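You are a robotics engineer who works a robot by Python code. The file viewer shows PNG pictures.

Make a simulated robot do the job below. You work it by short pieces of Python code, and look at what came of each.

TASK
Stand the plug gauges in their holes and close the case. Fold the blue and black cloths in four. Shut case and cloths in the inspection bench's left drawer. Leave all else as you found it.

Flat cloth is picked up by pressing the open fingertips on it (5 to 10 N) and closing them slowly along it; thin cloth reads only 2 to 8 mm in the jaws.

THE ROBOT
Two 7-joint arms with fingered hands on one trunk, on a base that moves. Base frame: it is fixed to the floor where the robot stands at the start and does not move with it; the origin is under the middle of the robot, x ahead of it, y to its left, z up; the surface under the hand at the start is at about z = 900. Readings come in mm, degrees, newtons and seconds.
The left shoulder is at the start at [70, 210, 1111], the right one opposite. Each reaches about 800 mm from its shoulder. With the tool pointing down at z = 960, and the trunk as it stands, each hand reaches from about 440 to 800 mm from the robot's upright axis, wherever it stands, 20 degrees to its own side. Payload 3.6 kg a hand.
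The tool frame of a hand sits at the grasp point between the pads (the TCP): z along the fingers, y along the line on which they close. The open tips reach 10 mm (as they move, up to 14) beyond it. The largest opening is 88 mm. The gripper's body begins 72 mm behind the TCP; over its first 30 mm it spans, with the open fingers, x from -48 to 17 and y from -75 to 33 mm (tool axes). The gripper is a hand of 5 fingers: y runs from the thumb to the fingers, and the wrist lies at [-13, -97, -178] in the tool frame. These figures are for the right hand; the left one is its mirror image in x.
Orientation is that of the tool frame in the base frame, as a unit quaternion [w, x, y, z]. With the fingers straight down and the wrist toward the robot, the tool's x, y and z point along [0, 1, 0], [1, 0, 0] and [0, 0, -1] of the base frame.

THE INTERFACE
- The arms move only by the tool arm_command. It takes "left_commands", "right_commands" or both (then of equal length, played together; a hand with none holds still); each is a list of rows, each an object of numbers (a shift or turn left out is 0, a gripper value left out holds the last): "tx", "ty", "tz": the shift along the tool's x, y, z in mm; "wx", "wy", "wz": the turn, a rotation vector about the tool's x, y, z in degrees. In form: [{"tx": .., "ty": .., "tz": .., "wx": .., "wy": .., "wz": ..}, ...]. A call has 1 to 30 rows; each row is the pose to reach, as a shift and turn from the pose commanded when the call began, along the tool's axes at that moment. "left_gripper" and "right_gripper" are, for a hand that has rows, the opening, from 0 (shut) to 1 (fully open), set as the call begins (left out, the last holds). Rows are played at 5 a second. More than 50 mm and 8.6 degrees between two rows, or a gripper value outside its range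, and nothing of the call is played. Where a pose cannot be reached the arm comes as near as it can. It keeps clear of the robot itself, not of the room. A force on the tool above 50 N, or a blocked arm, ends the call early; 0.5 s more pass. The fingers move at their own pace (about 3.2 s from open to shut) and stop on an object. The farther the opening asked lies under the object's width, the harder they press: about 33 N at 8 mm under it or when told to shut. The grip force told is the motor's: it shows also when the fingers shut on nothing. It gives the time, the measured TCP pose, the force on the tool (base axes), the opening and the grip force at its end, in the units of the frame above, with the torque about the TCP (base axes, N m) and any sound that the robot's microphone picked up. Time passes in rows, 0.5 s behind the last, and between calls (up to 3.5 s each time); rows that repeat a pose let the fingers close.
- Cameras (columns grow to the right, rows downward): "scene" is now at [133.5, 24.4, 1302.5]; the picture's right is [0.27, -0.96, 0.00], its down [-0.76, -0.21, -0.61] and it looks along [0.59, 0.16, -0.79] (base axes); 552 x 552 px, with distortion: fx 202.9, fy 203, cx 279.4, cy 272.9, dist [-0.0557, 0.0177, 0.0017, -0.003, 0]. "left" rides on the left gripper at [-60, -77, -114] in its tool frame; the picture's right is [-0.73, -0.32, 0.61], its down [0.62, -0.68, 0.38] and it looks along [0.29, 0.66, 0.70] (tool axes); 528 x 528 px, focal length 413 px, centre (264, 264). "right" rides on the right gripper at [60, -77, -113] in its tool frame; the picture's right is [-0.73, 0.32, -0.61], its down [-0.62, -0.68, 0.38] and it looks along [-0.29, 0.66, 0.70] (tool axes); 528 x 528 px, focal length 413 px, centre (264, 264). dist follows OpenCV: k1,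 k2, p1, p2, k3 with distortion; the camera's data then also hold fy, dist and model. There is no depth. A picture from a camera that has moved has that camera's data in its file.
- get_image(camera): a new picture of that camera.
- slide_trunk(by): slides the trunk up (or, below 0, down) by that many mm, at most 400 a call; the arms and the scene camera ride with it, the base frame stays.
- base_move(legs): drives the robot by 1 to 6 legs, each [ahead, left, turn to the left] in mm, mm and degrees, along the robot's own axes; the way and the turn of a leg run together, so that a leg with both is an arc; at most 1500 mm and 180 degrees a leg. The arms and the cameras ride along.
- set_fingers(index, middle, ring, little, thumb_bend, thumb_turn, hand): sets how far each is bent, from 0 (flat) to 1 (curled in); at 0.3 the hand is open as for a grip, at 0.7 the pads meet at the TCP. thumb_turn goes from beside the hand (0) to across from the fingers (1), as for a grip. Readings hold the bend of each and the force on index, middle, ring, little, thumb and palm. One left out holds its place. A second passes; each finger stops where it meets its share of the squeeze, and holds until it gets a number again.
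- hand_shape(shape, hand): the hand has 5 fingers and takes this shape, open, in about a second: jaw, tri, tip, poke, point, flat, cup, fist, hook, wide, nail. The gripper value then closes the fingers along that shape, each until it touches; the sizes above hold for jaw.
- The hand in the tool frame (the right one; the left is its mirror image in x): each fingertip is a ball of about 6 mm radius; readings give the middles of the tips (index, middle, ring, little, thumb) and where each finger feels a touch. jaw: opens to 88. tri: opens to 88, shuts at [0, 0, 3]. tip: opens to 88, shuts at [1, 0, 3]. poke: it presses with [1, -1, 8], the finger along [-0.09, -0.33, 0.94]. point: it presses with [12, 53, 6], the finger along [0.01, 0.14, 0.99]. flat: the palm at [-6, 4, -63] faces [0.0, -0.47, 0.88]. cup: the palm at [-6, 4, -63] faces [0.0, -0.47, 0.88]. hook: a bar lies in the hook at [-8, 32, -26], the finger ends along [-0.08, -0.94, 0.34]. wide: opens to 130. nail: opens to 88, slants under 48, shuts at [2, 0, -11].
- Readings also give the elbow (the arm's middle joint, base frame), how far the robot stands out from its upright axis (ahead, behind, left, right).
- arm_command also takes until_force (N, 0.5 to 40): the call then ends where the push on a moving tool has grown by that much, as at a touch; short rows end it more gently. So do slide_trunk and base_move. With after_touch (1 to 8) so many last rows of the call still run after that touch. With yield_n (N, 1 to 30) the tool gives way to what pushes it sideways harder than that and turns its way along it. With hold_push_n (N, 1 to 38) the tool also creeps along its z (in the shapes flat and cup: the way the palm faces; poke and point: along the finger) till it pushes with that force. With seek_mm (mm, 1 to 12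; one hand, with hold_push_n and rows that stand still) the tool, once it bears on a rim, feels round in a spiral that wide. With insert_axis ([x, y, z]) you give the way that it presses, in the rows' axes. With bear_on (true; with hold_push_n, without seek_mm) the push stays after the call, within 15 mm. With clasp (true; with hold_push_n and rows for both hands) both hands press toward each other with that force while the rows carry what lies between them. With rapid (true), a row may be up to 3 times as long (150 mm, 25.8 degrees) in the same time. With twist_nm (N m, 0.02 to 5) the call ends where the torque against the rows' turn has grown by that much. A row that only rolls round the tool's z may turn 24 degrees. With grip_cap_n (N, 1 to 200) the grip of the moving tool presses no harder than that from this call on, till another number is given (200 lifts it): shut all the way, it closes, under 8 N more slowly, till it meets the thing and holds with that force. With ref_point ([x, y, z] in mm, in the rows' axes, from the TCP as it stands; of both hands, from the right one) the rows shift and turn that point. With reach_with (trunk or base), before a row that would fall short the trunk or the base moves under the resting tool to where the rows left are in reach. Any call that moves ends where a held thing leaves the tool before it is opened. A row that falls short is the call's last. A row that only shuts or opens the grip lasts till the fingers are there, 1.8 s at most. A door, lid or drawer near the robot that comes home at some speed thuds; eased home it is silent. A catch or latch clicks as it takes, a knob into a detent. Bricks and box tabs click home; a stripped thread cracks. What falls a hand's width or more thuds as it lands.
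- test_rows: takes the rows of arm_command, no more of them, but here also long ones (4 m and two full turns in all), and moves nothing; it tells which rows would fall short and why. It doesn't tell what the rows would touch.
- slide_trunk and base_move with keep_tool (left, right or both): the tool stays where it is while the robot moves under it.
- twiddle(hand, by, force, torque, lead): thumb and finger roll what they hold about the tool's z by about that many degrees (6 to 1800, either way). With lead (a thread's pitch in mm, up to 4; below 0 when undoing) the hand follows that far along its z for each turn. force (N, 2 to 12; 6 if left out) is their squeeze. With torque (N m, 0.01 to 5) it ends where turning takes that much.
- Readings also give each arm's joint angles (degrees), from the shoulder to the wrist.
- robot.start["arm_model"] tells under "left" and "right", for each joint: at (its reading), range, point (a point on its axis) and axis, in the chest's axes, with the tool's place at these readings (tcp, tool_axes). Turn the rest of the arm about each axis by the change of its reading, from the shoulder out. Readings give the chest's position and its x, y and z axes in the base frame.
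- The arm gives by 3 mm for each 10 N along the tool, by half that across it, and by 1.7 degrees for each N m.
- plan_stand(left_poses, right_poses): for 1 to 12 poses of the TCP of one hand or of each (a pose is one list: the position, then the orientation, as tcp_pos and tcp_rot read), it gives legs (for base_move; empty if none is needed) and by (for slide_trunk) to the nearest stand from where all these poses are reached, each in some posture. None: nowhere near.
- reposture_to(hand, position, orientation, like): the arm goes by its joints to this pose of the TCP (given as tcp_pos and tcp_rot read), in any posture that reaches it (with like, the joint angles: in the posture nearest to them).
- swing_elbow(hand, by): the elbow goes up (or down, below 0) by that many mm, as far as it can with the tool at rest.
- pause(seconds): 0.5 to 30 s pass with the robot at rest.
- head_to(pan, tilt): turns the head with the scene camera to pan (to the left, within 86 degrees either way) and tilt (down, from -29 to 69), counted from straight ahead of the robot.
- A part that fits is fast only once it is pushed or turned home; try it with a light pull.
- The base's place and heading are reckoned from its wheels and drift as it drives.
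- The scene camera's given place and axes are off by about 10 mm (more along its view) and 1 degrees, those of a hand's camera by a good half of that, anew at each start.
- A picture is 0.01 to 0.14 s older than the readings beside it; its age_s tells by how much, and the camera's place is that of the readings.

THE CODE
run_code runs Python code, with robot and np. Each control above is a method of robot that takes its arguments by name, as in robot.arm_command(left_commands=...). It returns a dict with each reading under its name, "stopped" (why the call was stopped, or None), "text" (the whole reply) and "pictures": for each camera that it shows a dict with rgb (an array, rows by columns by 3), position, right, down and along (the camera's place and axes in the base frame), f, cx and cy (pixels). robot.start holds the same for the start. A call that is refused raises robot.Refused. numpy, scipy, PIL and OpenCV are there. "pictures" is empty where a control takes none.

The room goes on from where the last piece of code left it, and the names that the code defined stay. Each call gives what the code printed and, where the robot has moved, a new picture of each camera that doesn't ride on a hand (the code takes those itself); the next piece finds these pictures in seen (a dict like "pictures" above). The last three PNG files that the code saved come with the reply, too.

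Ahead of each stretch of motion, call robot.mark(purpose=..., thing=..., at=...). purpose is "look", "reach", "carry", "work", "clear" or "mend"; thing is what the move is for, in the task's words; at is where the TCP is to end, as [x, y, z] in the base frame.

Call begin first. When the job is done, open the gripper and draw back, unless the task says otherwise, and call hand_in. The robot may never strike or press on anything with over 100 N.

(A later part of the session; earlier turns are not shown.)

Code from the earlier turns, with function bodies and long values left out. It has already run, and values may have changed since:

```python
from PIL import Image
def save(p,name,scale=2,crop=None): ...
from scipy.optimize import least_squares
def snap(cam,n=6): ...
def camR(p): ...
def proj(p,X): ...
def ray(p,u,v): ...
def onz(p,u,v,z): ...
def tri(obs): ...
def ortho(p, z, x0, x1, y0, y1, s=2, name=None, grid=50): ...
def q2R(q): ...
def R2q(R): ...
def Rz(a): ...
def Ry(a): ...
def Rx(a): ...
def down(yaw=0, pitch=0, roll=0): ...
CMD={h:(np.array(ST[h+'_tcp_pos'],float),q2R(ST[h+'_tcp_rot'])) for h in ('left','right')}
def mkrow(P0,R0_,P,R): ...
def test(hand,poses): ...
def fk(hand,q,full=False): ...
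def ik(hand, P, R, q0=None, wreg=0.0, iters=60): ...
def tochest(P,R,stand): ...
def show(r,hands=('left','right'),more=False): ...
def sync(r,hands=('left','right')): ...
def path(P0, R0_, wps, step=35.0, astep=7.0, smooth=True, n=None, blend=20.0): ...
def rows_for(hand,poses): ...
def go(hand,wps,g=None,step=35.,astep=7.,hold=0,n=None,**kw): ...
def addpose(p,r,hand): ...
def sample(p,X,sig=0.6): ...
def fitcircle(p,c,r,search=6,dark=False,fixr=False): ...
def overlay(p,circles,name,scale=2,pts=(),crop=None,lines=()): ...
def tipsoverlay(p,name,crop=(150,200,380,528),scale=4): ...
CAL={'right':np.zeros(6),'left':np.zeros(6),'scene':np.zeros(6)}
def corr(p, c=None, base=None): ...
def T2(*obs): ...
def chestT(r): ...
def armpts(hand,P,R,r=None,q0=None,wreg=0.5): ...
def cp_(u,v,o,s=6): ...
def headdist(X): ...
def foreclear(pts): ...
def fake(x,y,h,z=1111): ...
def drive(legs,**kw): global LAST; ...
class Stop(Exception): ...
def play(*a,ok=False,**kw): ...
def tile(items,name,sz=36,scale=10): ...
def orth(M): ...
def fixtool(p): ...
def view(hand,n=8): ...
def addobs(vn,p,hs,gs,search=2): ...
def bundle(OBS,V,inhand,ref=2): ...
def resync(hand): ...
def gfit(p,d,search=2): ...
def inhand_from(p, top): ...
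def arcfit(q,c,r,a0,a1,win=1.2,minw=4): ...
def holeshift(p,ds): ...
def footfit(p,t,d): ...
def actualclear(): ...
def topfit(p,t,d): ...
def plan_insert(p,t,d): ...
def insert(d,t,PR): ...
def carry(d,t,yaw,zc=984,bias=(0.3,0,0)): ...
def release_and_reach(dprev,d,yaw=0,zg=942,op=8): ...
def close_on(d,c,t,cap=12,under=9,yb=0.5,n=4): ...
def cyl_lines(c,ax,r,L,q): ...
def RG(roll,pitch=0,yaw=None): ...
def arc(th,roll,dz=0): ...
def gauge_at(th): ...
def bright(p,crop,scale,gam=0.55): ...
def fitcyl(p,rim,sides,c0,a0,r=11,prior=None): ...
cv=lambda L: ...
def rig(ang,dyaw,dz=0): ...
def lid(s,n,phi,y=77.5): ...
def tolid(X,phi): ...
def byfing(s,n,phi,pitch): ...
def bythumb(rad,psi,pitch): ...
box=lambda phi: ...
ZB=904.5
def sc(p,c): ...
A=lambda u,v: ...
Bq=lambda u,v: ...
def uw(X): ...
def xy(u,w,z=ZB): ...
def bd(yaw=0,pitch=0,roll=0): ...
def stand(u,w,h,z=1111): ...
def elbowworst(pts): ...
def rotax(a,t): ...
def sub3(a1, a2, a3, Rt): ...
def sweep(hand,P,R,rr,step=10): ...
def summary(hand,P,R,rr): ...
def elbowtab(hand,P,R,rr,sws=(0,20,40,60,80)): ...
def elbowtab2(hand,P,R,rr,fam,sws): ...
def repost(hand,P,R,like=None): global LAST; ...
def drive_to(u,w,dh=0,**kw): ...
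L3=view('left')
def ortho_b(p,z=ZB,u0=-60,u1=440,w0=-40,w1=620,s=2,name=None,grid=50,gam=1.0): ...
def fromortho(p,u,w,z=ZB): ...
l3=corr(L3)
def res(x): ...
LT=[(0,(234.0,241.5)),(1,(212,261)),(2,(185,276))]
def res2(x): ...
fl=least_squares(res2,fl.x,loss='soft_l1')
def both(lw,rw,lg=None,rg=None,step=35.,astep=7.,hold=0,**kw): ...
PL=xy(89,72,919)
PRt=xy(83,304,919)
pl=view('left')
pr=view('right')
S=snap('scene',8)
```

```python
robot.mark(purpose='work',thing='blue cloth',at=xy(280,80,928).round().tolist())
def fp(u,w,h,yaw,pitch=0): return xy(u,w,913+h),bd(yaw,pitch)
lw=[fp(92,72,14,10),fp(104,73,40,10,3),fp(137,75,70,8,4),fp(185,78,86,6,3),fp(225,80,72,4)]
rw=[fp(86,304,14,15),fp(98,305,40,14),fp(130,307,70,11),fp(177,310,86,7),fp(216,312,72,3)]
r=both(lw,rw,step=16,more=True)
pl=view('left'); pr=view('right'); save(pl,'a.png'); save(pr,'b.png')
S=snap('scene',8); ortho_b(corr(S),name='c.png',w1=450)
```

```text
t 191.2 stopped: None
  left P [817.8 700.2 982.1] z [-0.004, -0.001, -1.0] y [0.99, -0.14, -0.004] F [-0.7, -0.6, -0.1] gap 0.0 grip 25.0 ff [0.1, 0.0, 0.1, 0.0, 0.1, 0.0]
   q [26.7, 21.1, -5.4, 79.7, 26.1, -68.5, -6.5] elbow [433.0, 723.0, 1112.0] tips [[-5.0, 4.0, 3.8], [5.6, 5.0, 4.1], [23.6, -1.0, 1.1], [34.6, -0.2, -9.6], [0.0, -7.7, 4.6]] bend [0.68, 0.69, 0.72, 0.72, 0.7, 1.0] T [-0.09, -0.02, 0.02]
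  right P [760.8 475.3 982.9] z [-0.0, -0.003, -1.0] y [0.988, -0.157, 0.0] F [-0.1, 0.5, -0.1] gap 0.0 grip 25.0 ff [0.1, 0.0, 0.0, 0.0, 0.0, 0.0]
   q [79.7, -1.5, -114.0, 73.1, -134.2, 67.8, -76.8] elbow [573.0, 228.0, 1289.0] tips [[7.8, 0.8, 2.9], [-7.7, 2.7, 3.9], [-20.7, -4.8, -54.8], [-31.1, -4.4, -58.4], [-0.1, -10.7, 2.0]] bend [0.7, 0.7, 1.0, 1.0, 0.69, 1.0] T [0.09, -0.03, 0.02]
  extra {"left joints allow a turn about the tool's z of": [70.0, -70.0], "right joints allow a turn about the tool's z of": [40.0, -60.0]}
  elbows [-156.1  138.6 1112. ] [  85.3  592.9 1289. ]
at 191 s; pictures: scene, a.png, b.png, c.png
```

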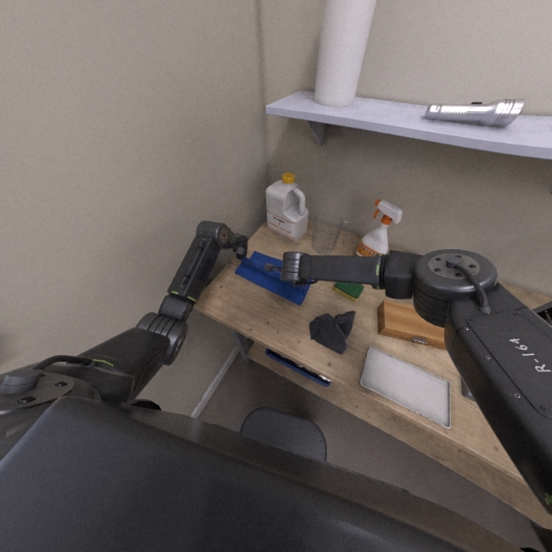

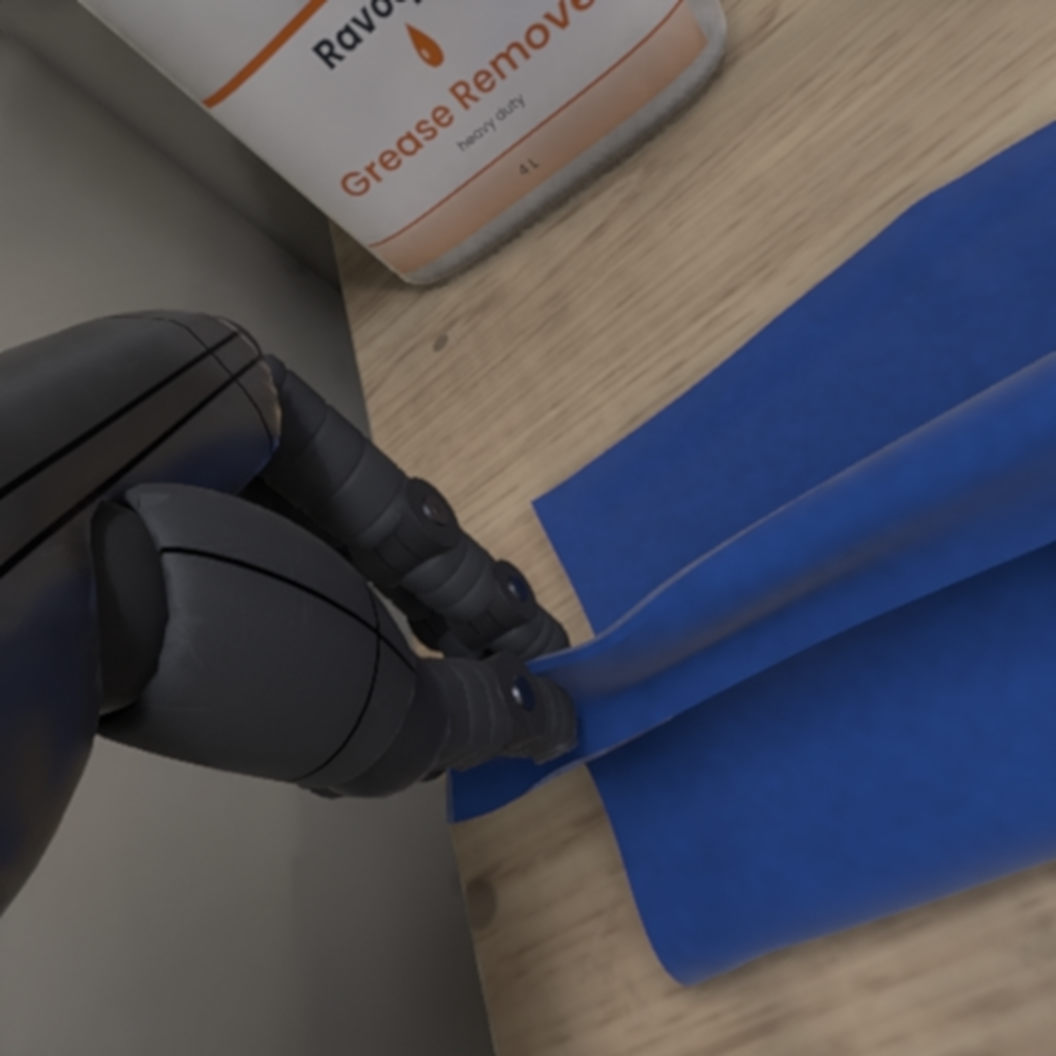

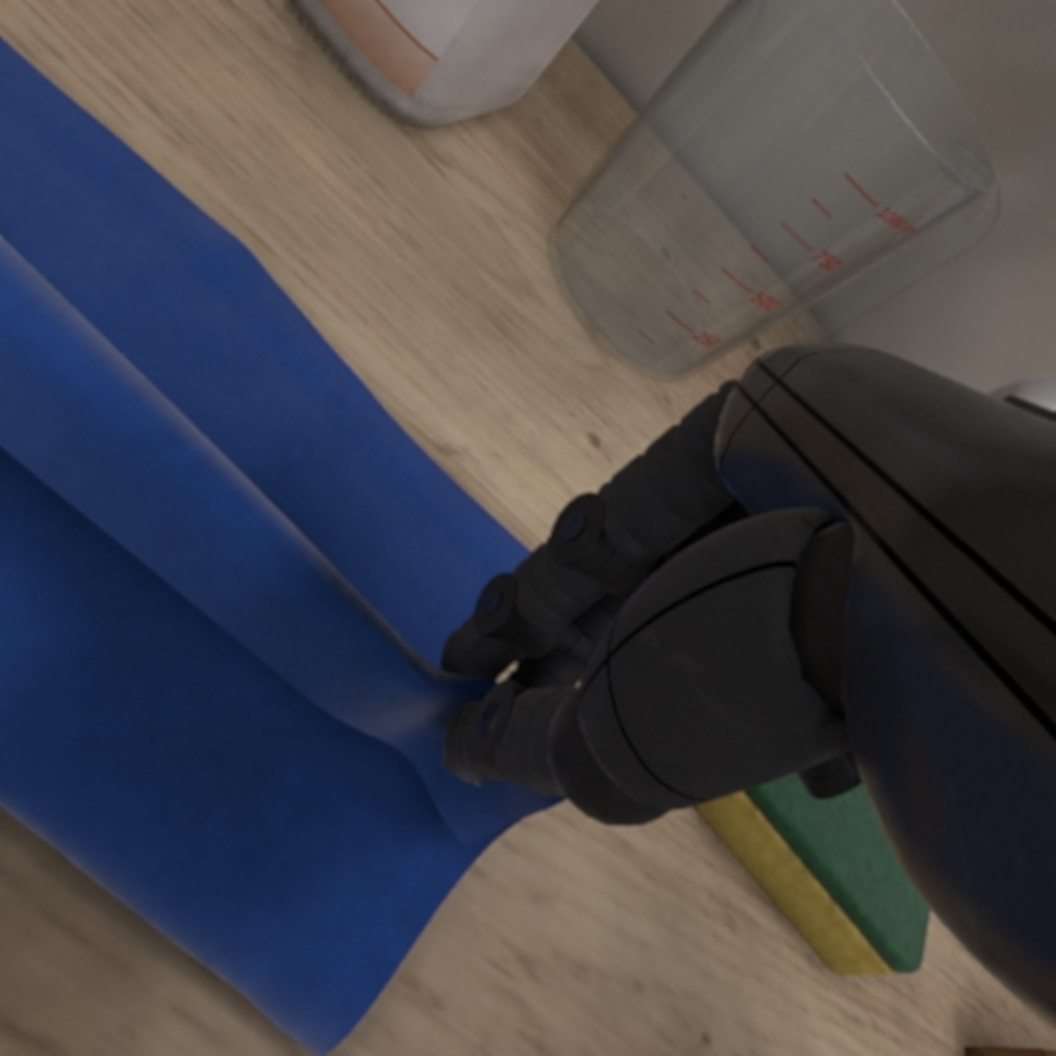

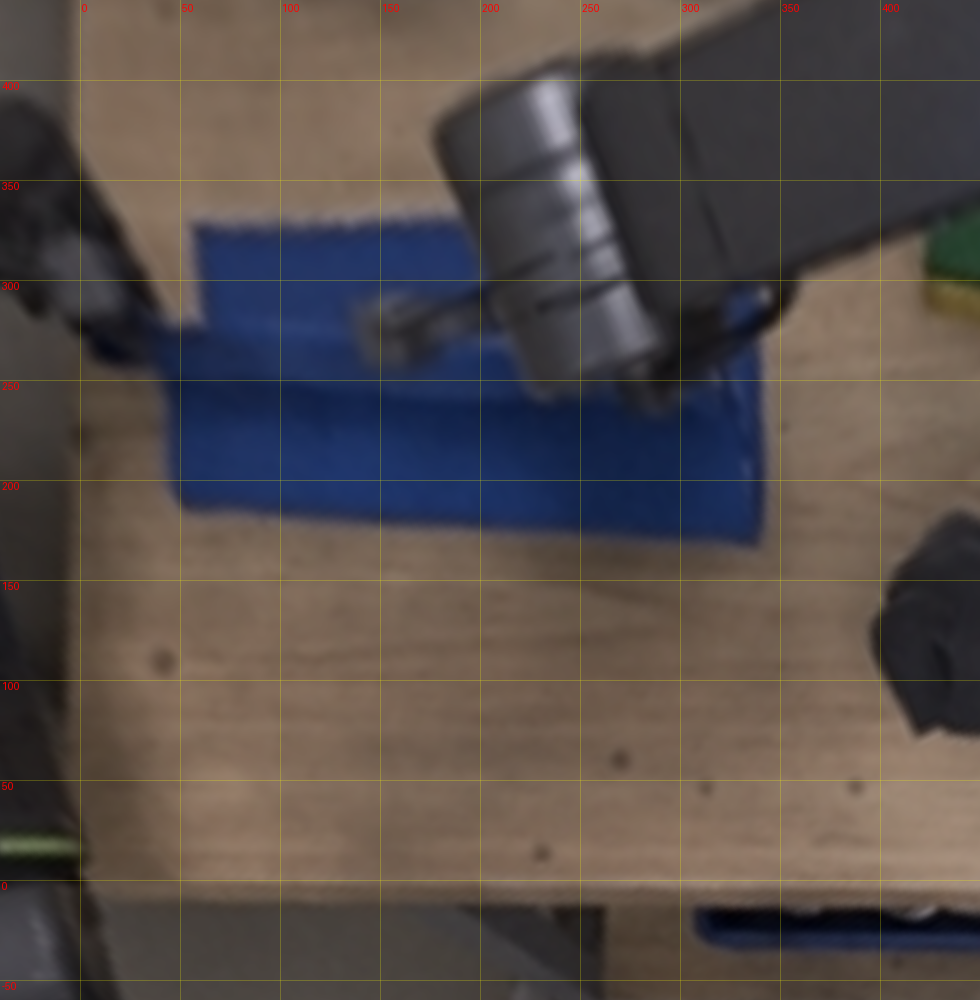

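```python
lw=[fp(255,83,52,2),fp(280,85,26,0),fp(286,85,14,0)]
rw=[fp(246,315,52,0),fp(271,317,26,-2),fp(277,317,14,-2)]
r=both(lw,rw,step=16,more=True)
pl=view('left'); pr=view('right'); save(pl,'a.png'); save(pr,'b.png')
S=snap('scene',8); ortho_b(corr(S),name='c.png',w1=450,u0=100)
```

```text
NOTE left off by [ 0.8  0.3 -3.3]
t 193.3 stopped: None
  left P [877.3 682.3 923.7] z [0.0, 0.003, -1.0] y [0.977, -0.214, -0.0] F [-1.0, -0.8, 1.3] gap 0.0 grip 25.2 ff [0.1, 0.0, 0.0, 0.0, 0.0, 0.0]
   q [40.8, 14.9, -9.5, 46.5, 29.2, -51.0, -19.9] elbow [494.0, 689.0, 1149.0] tips [[-5.0, 4.0, 3.8], [5.6, 5.0, 4.1], [23.6, -1.0, 1.1], [34.6, -0.2, -9.6], [-0.9, -8.2, 4.2]] bend [0.68, 0.69, 0.72, 0.72, 0.7, 1.0] T [-0.04, 0.02, 0.05]
  right P [819.5 457.4 924.3] z [-0.0, -0.003, -1.0] y [0.97, -0.244, 0.0] F [0.4, 0.9, 0.3] gap 0.0 grip 25.3 ff [0.0, 0.0, 0.0, 0.1, 0.1, 0.1]
   q [64.4, -8.4, -100.1, 41.8, -144.1, 59.7, -92.4] elbow [542.0, 267.0, 1222.0] tips [[7.8, 0.8, 2.9], [-7.7, 2.7, 3.9], [-20.7, -4.8, -54.8], [-31.1, -4.4, -58.4], [-0.1, -11.0, 3.1]] bend [0.71, 0.7, 1.0, 1.0, 0.69, 1.0] T [0.05, 0.06, 0.04]
  extra {"left joints allow a turn about the tool's z of": [20.0, -70.0], "right joints allow a turn about the tool's z of": [10.0, -50.0]}
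  elbows [ -89.3  159.  1149. ] [  46.8  561.3 1222. ]
at 193 s; pictures: scene, a.png, b.png, c.png
```

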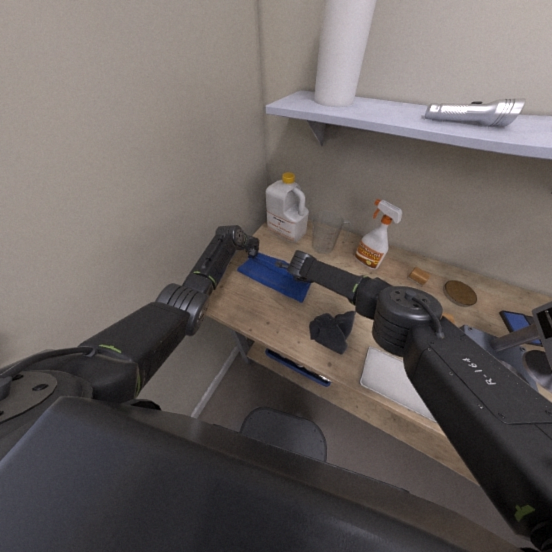

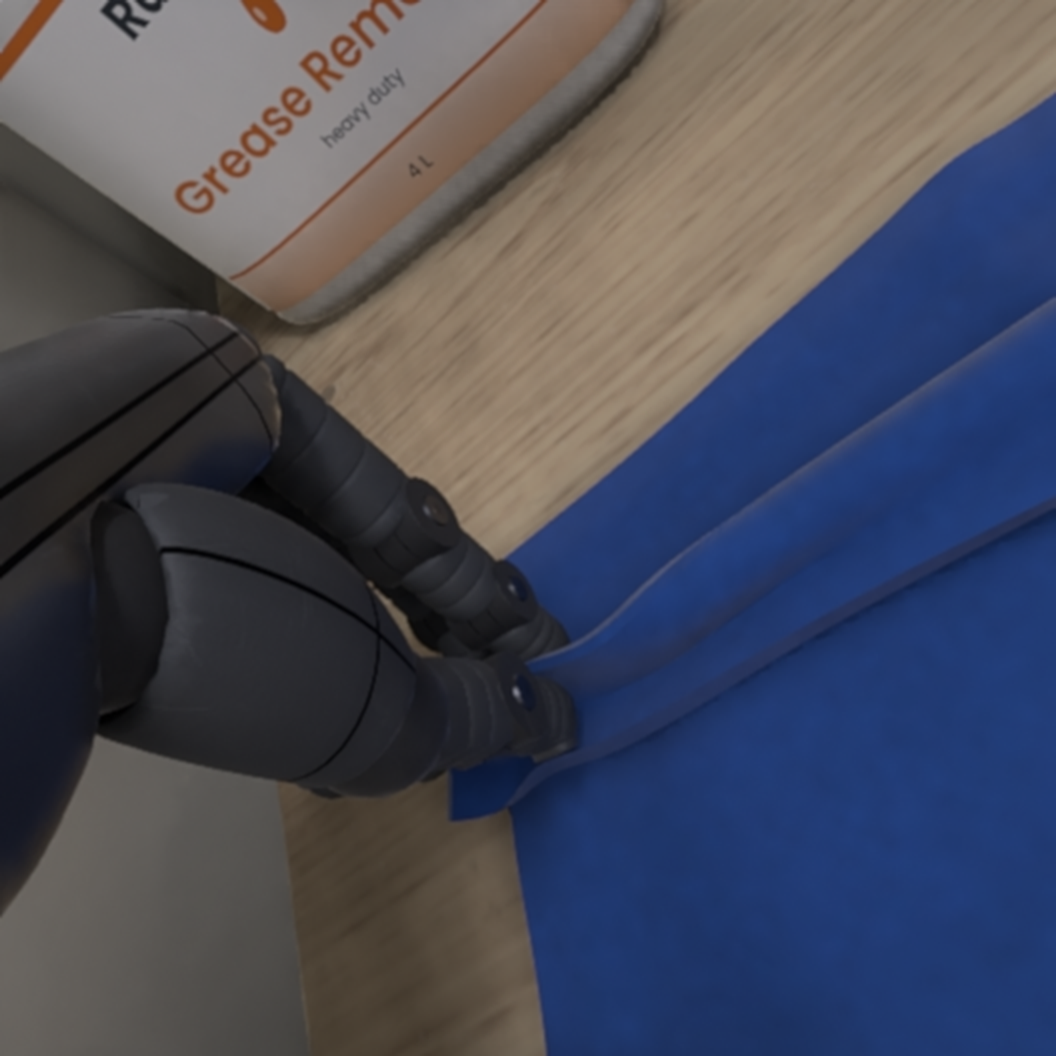

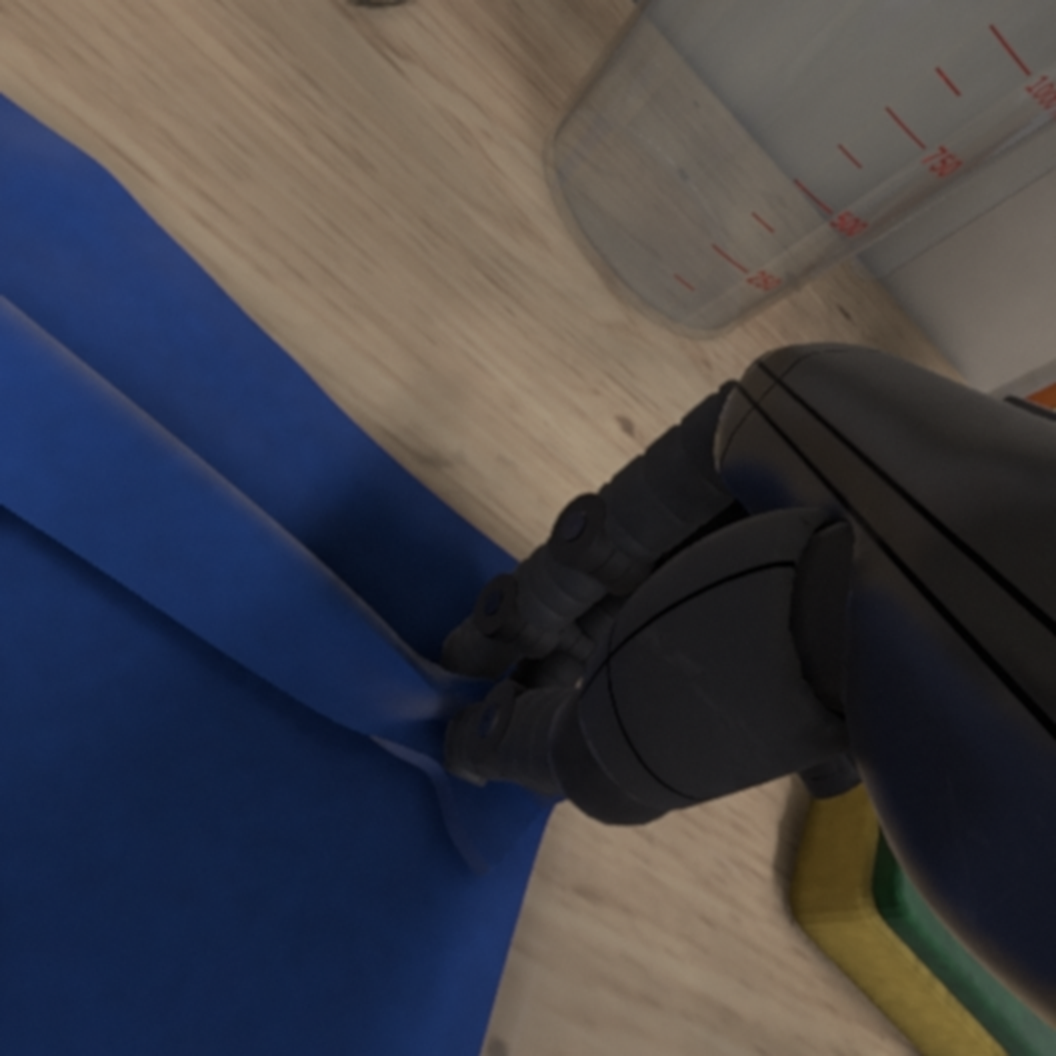

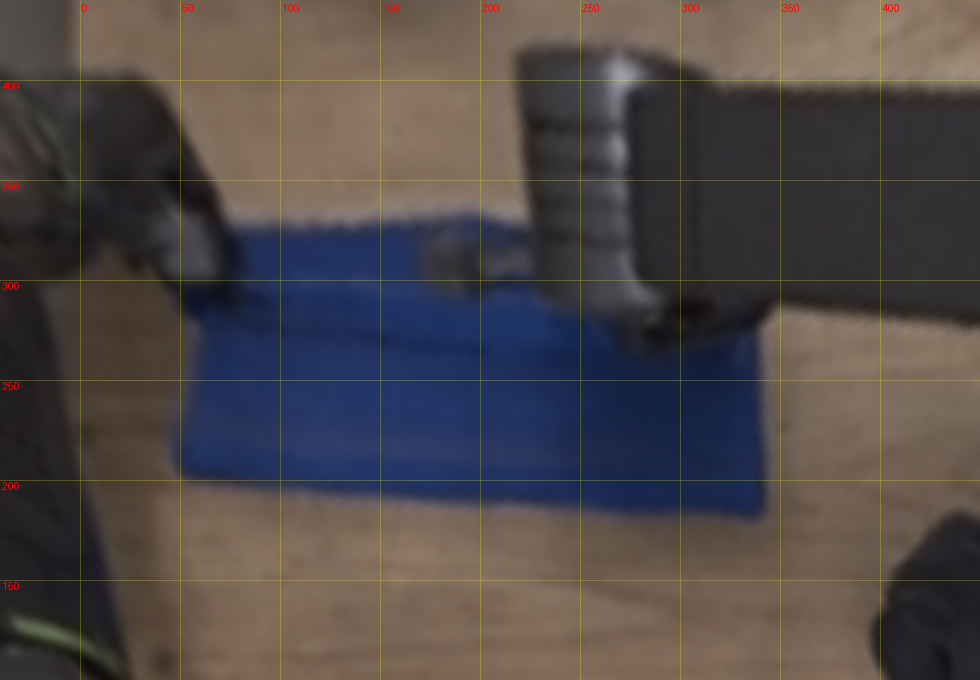

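```python
lw=[fp(296,85,19,0,10)]; rw=[fp(290,317,19,-2,10)]
pl_=path(*CMD['left'],lw,n=7,smooth=False); pr_=path(*CMD['right'],rw,n=7,smooth=False)
print(test('left',pl_),test('right',pr_))
r=play(left=pl_,right=pr_,lg=44/88,rg=44/88,ok=True,more=True)
pl=view('left'); pr=view('right'); save(pl,'a.png'); save(pr,'b.png')
S=snap('scene',8); ortho_b(corr(S),name='c.png',w1=450,u0=100)
```

```text
every row is in reach
left fingertips at the last pose, as now bent (base frame): [[890.0, 675.0, 925.0], [894.0, 685.0, 926.0], [891.0, 703.0, 927.0], [893.0, 715.0, 939.0], [880.0, 681.0, 923.0]] every row is in reach
right fingertips at the last pose, as now bent (base frame): [[835.0, 462.0, 927.0], [834.0, 447.0, 926.0], [814.0, 437.0, 983.0], [810.0, 428.0, 987.0], [822.0, 456.0, 925.0]]
  NOTE left off by [ 1.3  0.9 -3.2]
  NOTE right off by [ 1.2  0.5 -3.3]
t 195.3 stopped: None
  left P [887.6 680.8 928.8] z [0.166, -0.038, -0.985] y [0.963, -0.21, 0.17] F [-0.8, 0.3, 0.9] gap 43.9 grip 0.0 ff [0.1, 0.0, 0.0, 0.0, 0.0, 0.0]
   q [36.1, 15.2, -7.0, 51.4, 33.8, -42.6, -24.1] elbow [475.0, 692.0, 1132.0] tips [[-4.8, 28.1, 3.2], [8.7, 27.6, 3.5], [23.0, 29.2, 0.1], [34.8, 30.3, -10.7], [-0.3, -28.7, 1.7]] bend [0.5, 0.5, 0.5, 0.5, 0.5, 1.0] T [-0.04, 0.04, 0.02]
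  right P [832.6 454.9 928.7] z [0.169, -0.048, -0.985] y [0.955, -0.241, 0.175] F [0.0, -0.8, 0.0] gap 43.9 grip 0.1 ff [0.1, 0.0, 0.0, 0.1, 0.1, 0.1]
   q [64.3, -8.6, -105.1, 43.8, -154.6, 60.4, -81.8] elbow [540.0, 267.0, 1219.0] tips [[6.5, 28.0, 4.0], [-8.1, 28.2, 2.2], [-20.9, -6.3, -47.1], [-30.2, -7.1, -51.6], [0.5, -28.8, 2.4]] bend [0.5, 0.5, 0.95, 0.96, 0.5, 1.0] T [0.09, 0.01, 0.1]
  extra {"left joints allow a turn about the tool's z of": [30.0, -80.0], "right joints allow a turn about the tool's z of": [10.0, -60.0]}
at 195 s; pictures: scene, a.png, b.png, c.png
```

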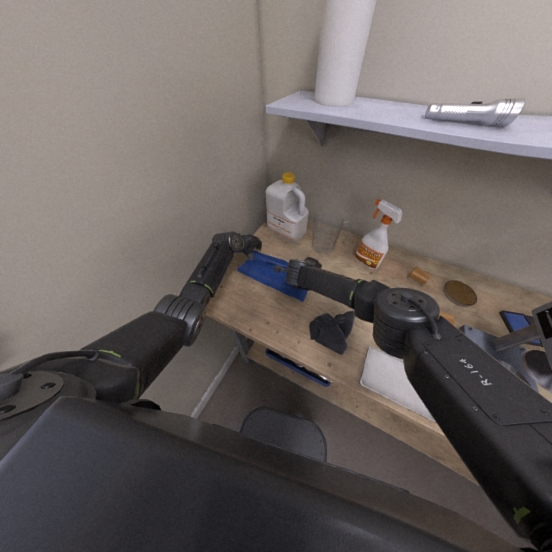

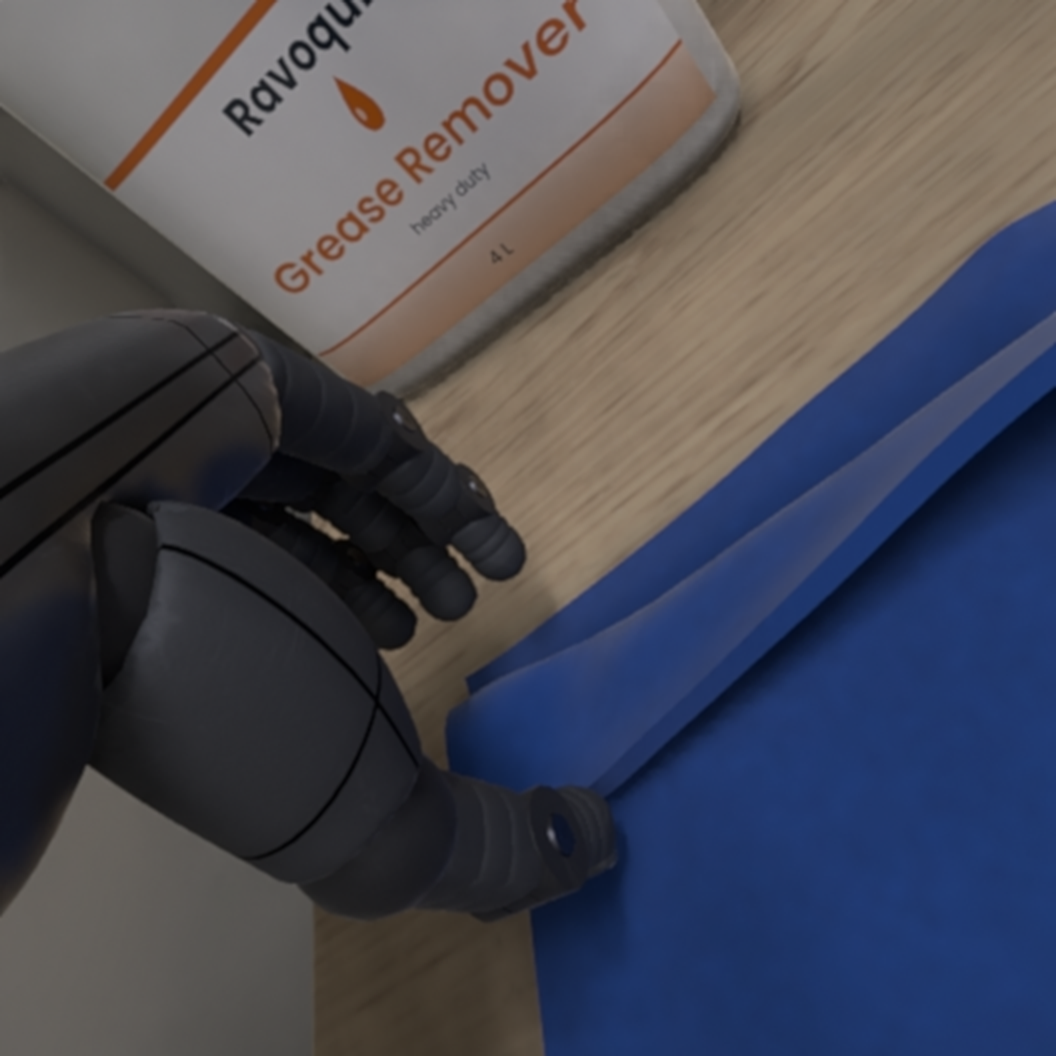

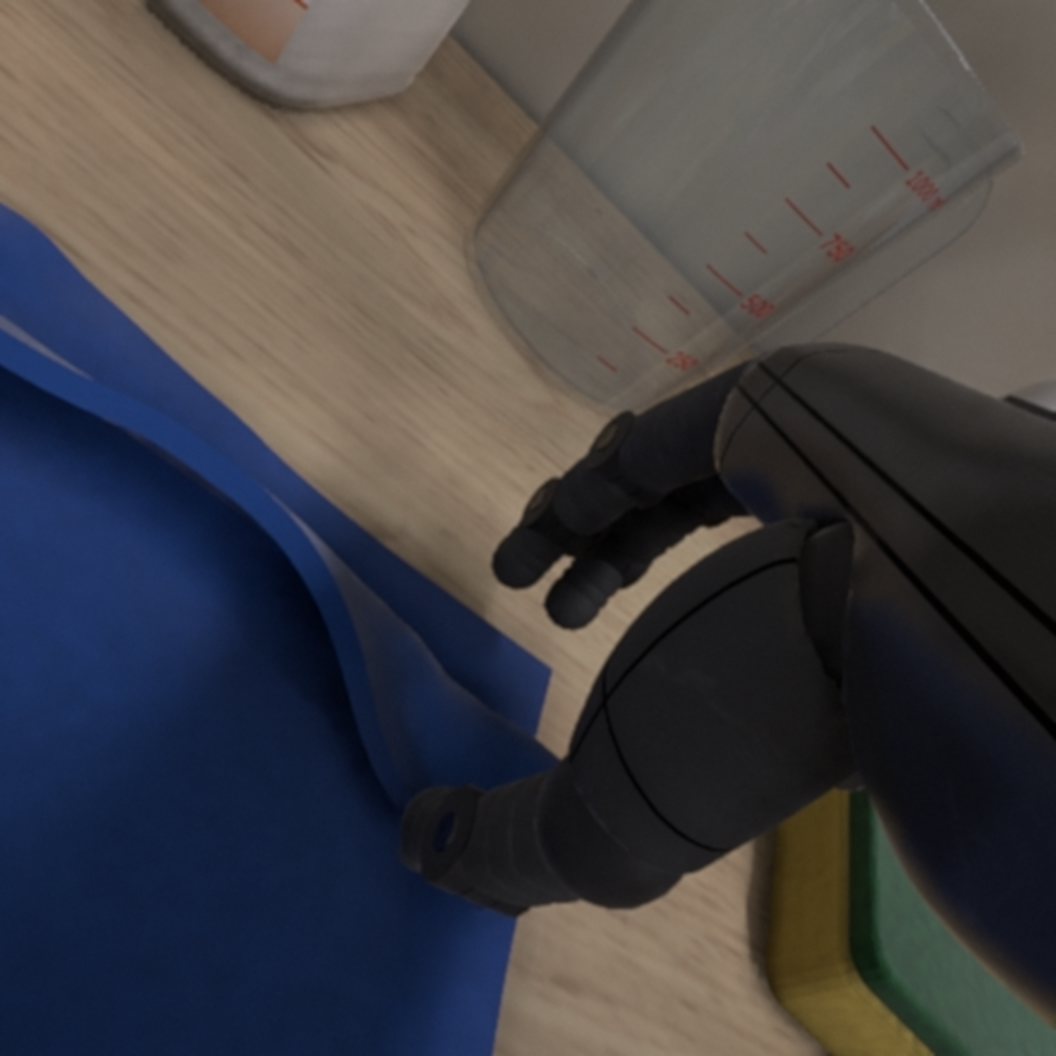

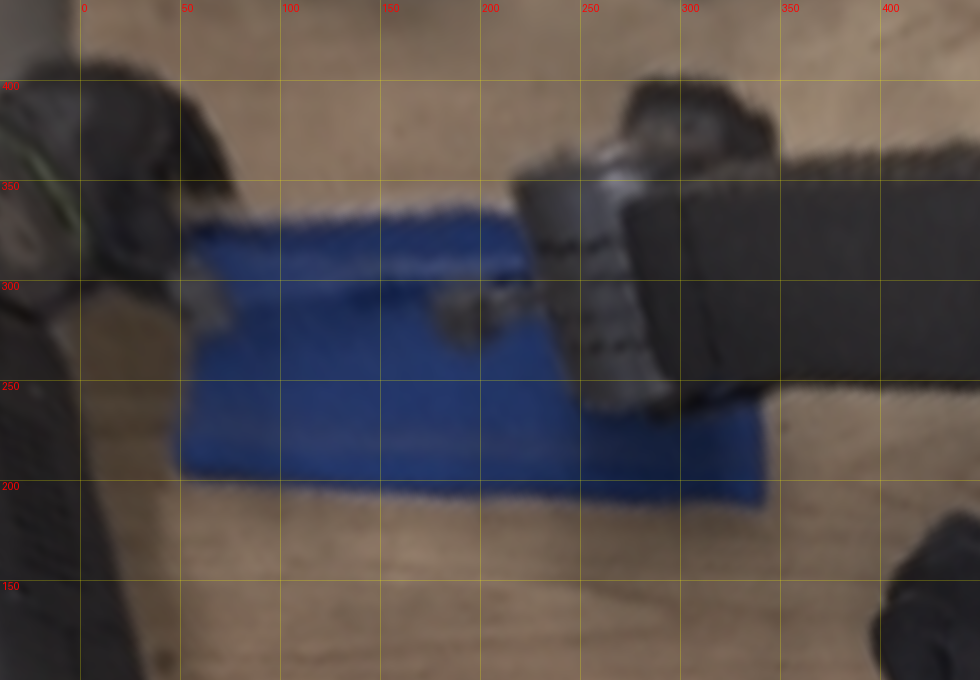

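```python
robot.mark(purpose='clear',thing='blue cloth',at=xy(270,100,1000).round().tolist())
lw=[fp(303,85,40,0,12),fp(290,88,75,0,10)]; rw=[fp(297,317,40,-2,12),fp(280,325,75,0,8)]
r=both(lw,rw,step=20)
pl=view('left'); pr=view('right'); save(pl,'a.png'); save(pr,'b.png')
S=snap('scene',8); ortho_b(corr(S),name='c.png',w1=450,u0=100)
```

```text
NOTE left off by [ 0.8  0.7 -3.2]
  NOTE right off by [ 1.1  0.3 -2.8]
t 197.0 stopped: None
  left P [880.6 678.9 984.8] z [0.166, -0.04, -0.985] y [0.963, -0.208, 0.17] F [-1.1, -0.1, -0.2] gap 43.9 grip 0.0 ff [0.0, 0.1, 0.0, 0.1, 0.0, 0.1]
  right P [821.  449.  985.2] z [0.137, -0.03, -0.99] y [0.969, -0.205, 0.141] F [0.1, -0.7, -0.1] gap 43.8 grip 0.0 ff [0.0, 0.1, 0.0, 0.0, 0.0, 0.1]
  extra {"left joints allow a turn about the tool's z of": [50.0, -100.0], "right joints allow a turn about the tool's z of": [40.0, -60.0]}
  elbows [-120.6  151.4 1126. ] [  78.5  599.4 1258. ]
at 197 s; pictures: scene, a.png, b.png, c.png
```

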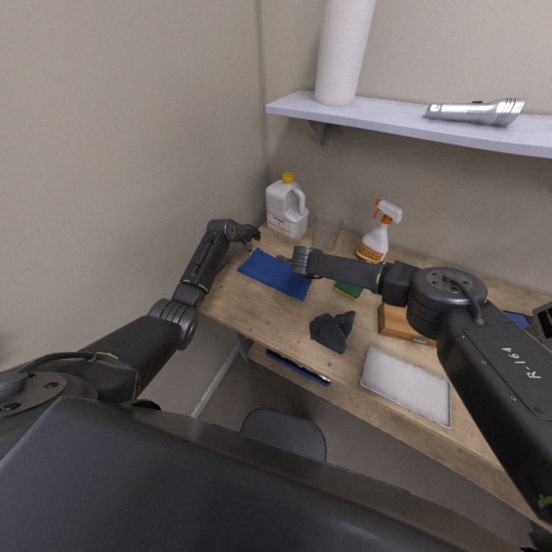

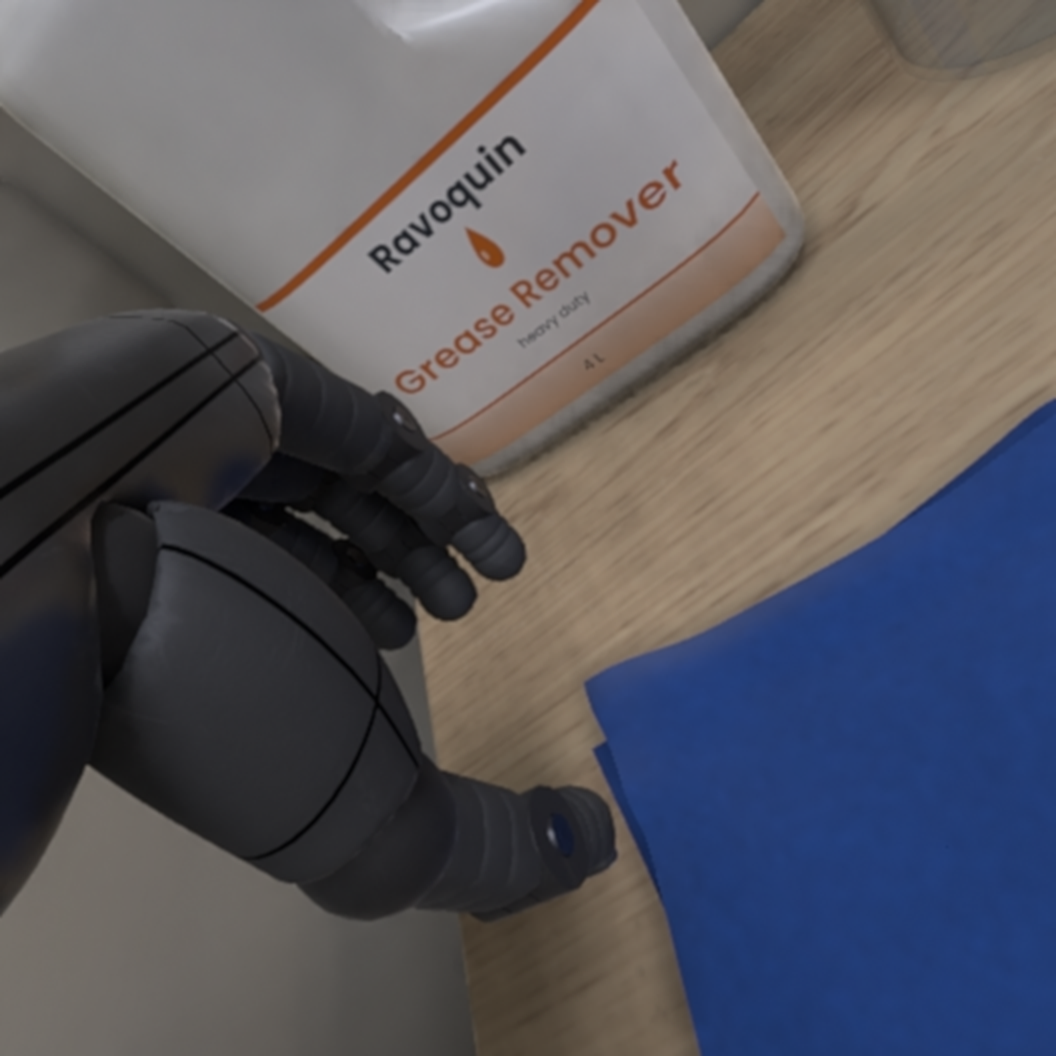

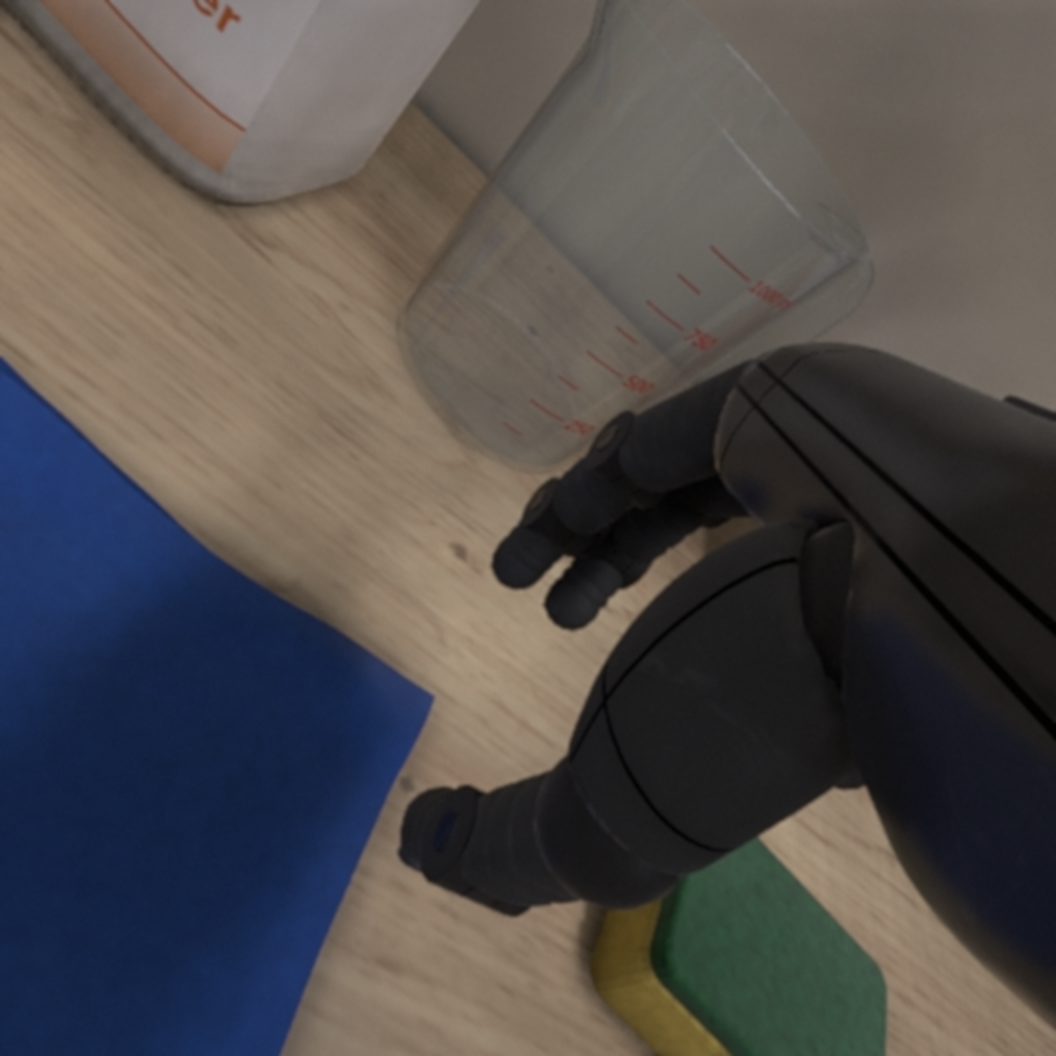

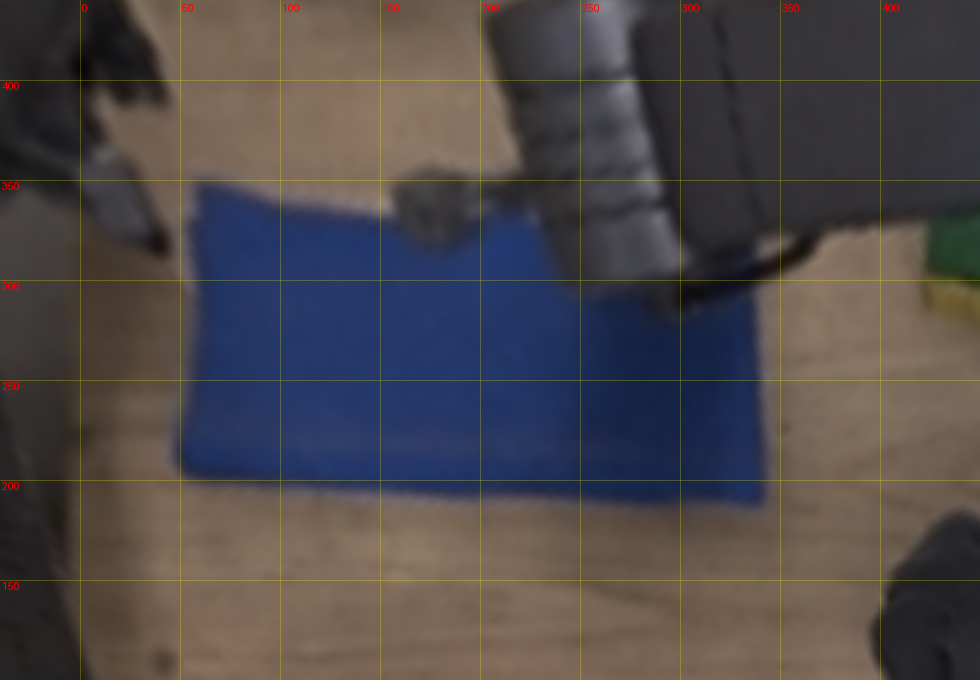

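```python
import inspect
p=snap('scene',1)
save(p,'s.png',2)
```

```text
at 197 s; pictures: s.png
```

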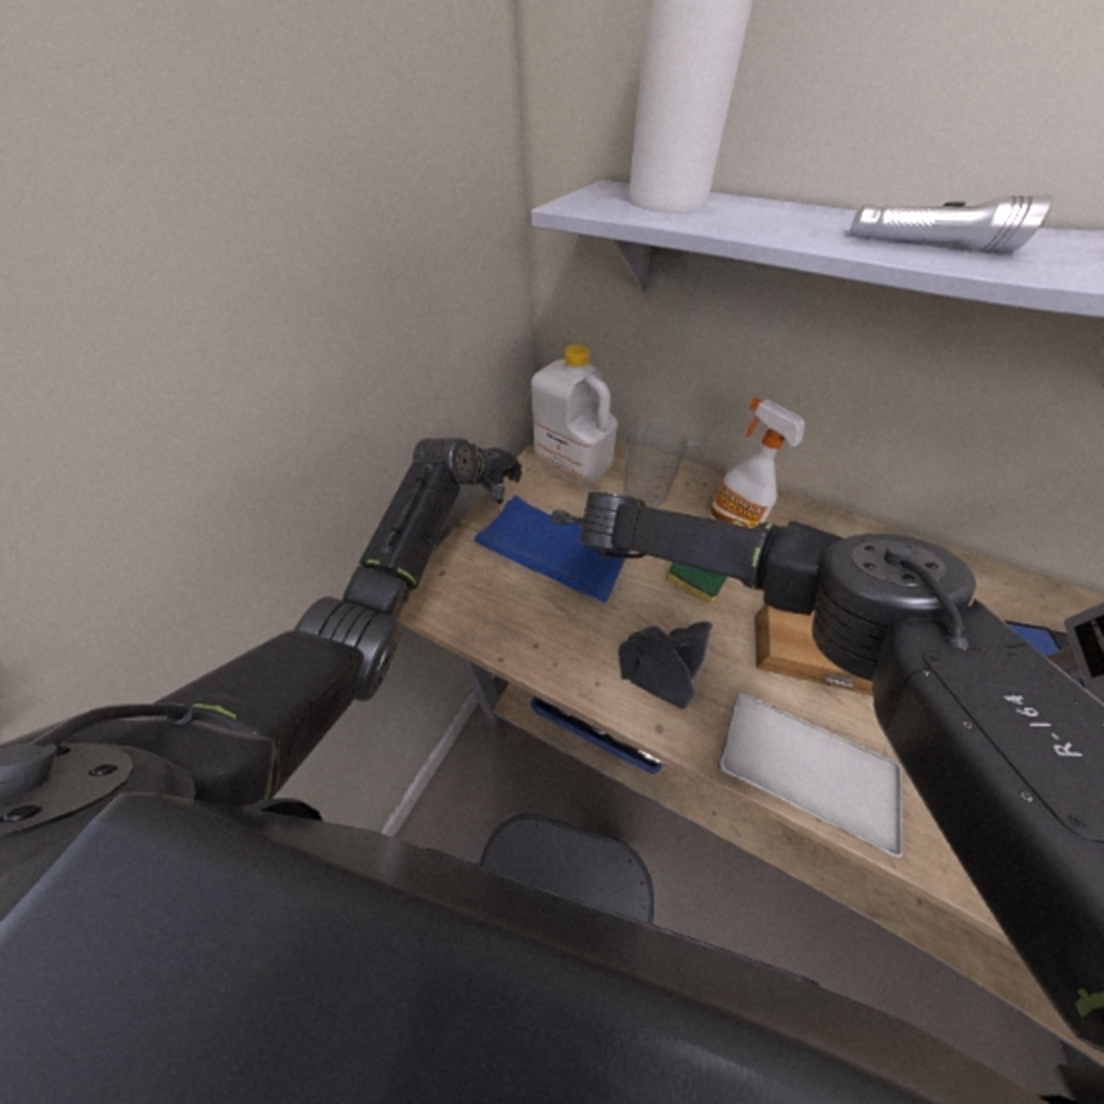

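```python
resync('left');resync('right')
vl=view('left'); vr=view('right'); ps=snap('scene',8)
A=ortho_b(corr(vl),ZB+4,100,420,0,420,2,None,50,0.8); B=ortho_b(corr(vr),ZB+4,100,420,0,420,2,None,50,0.8)
I=Image.new('RGB',(A.width*2,A.height)); I.paste(A,(0,0)); I.paste(B,(A.width,0)); I.save('a.png')
ortho_b(corr(ps),ZB+4,-20,420,0,640,2,'b.png',50,0.7)
I=Image.new('RGB',(1056,528)); I.paste(Image.fromarray(vl['rgb']),(0,0)); I.paste(Image.fromarray(vr['rgb']),(528,0)); I.save('c.png')
```

```text
at 197 s; pictures: a.png, b.png, c.png
```

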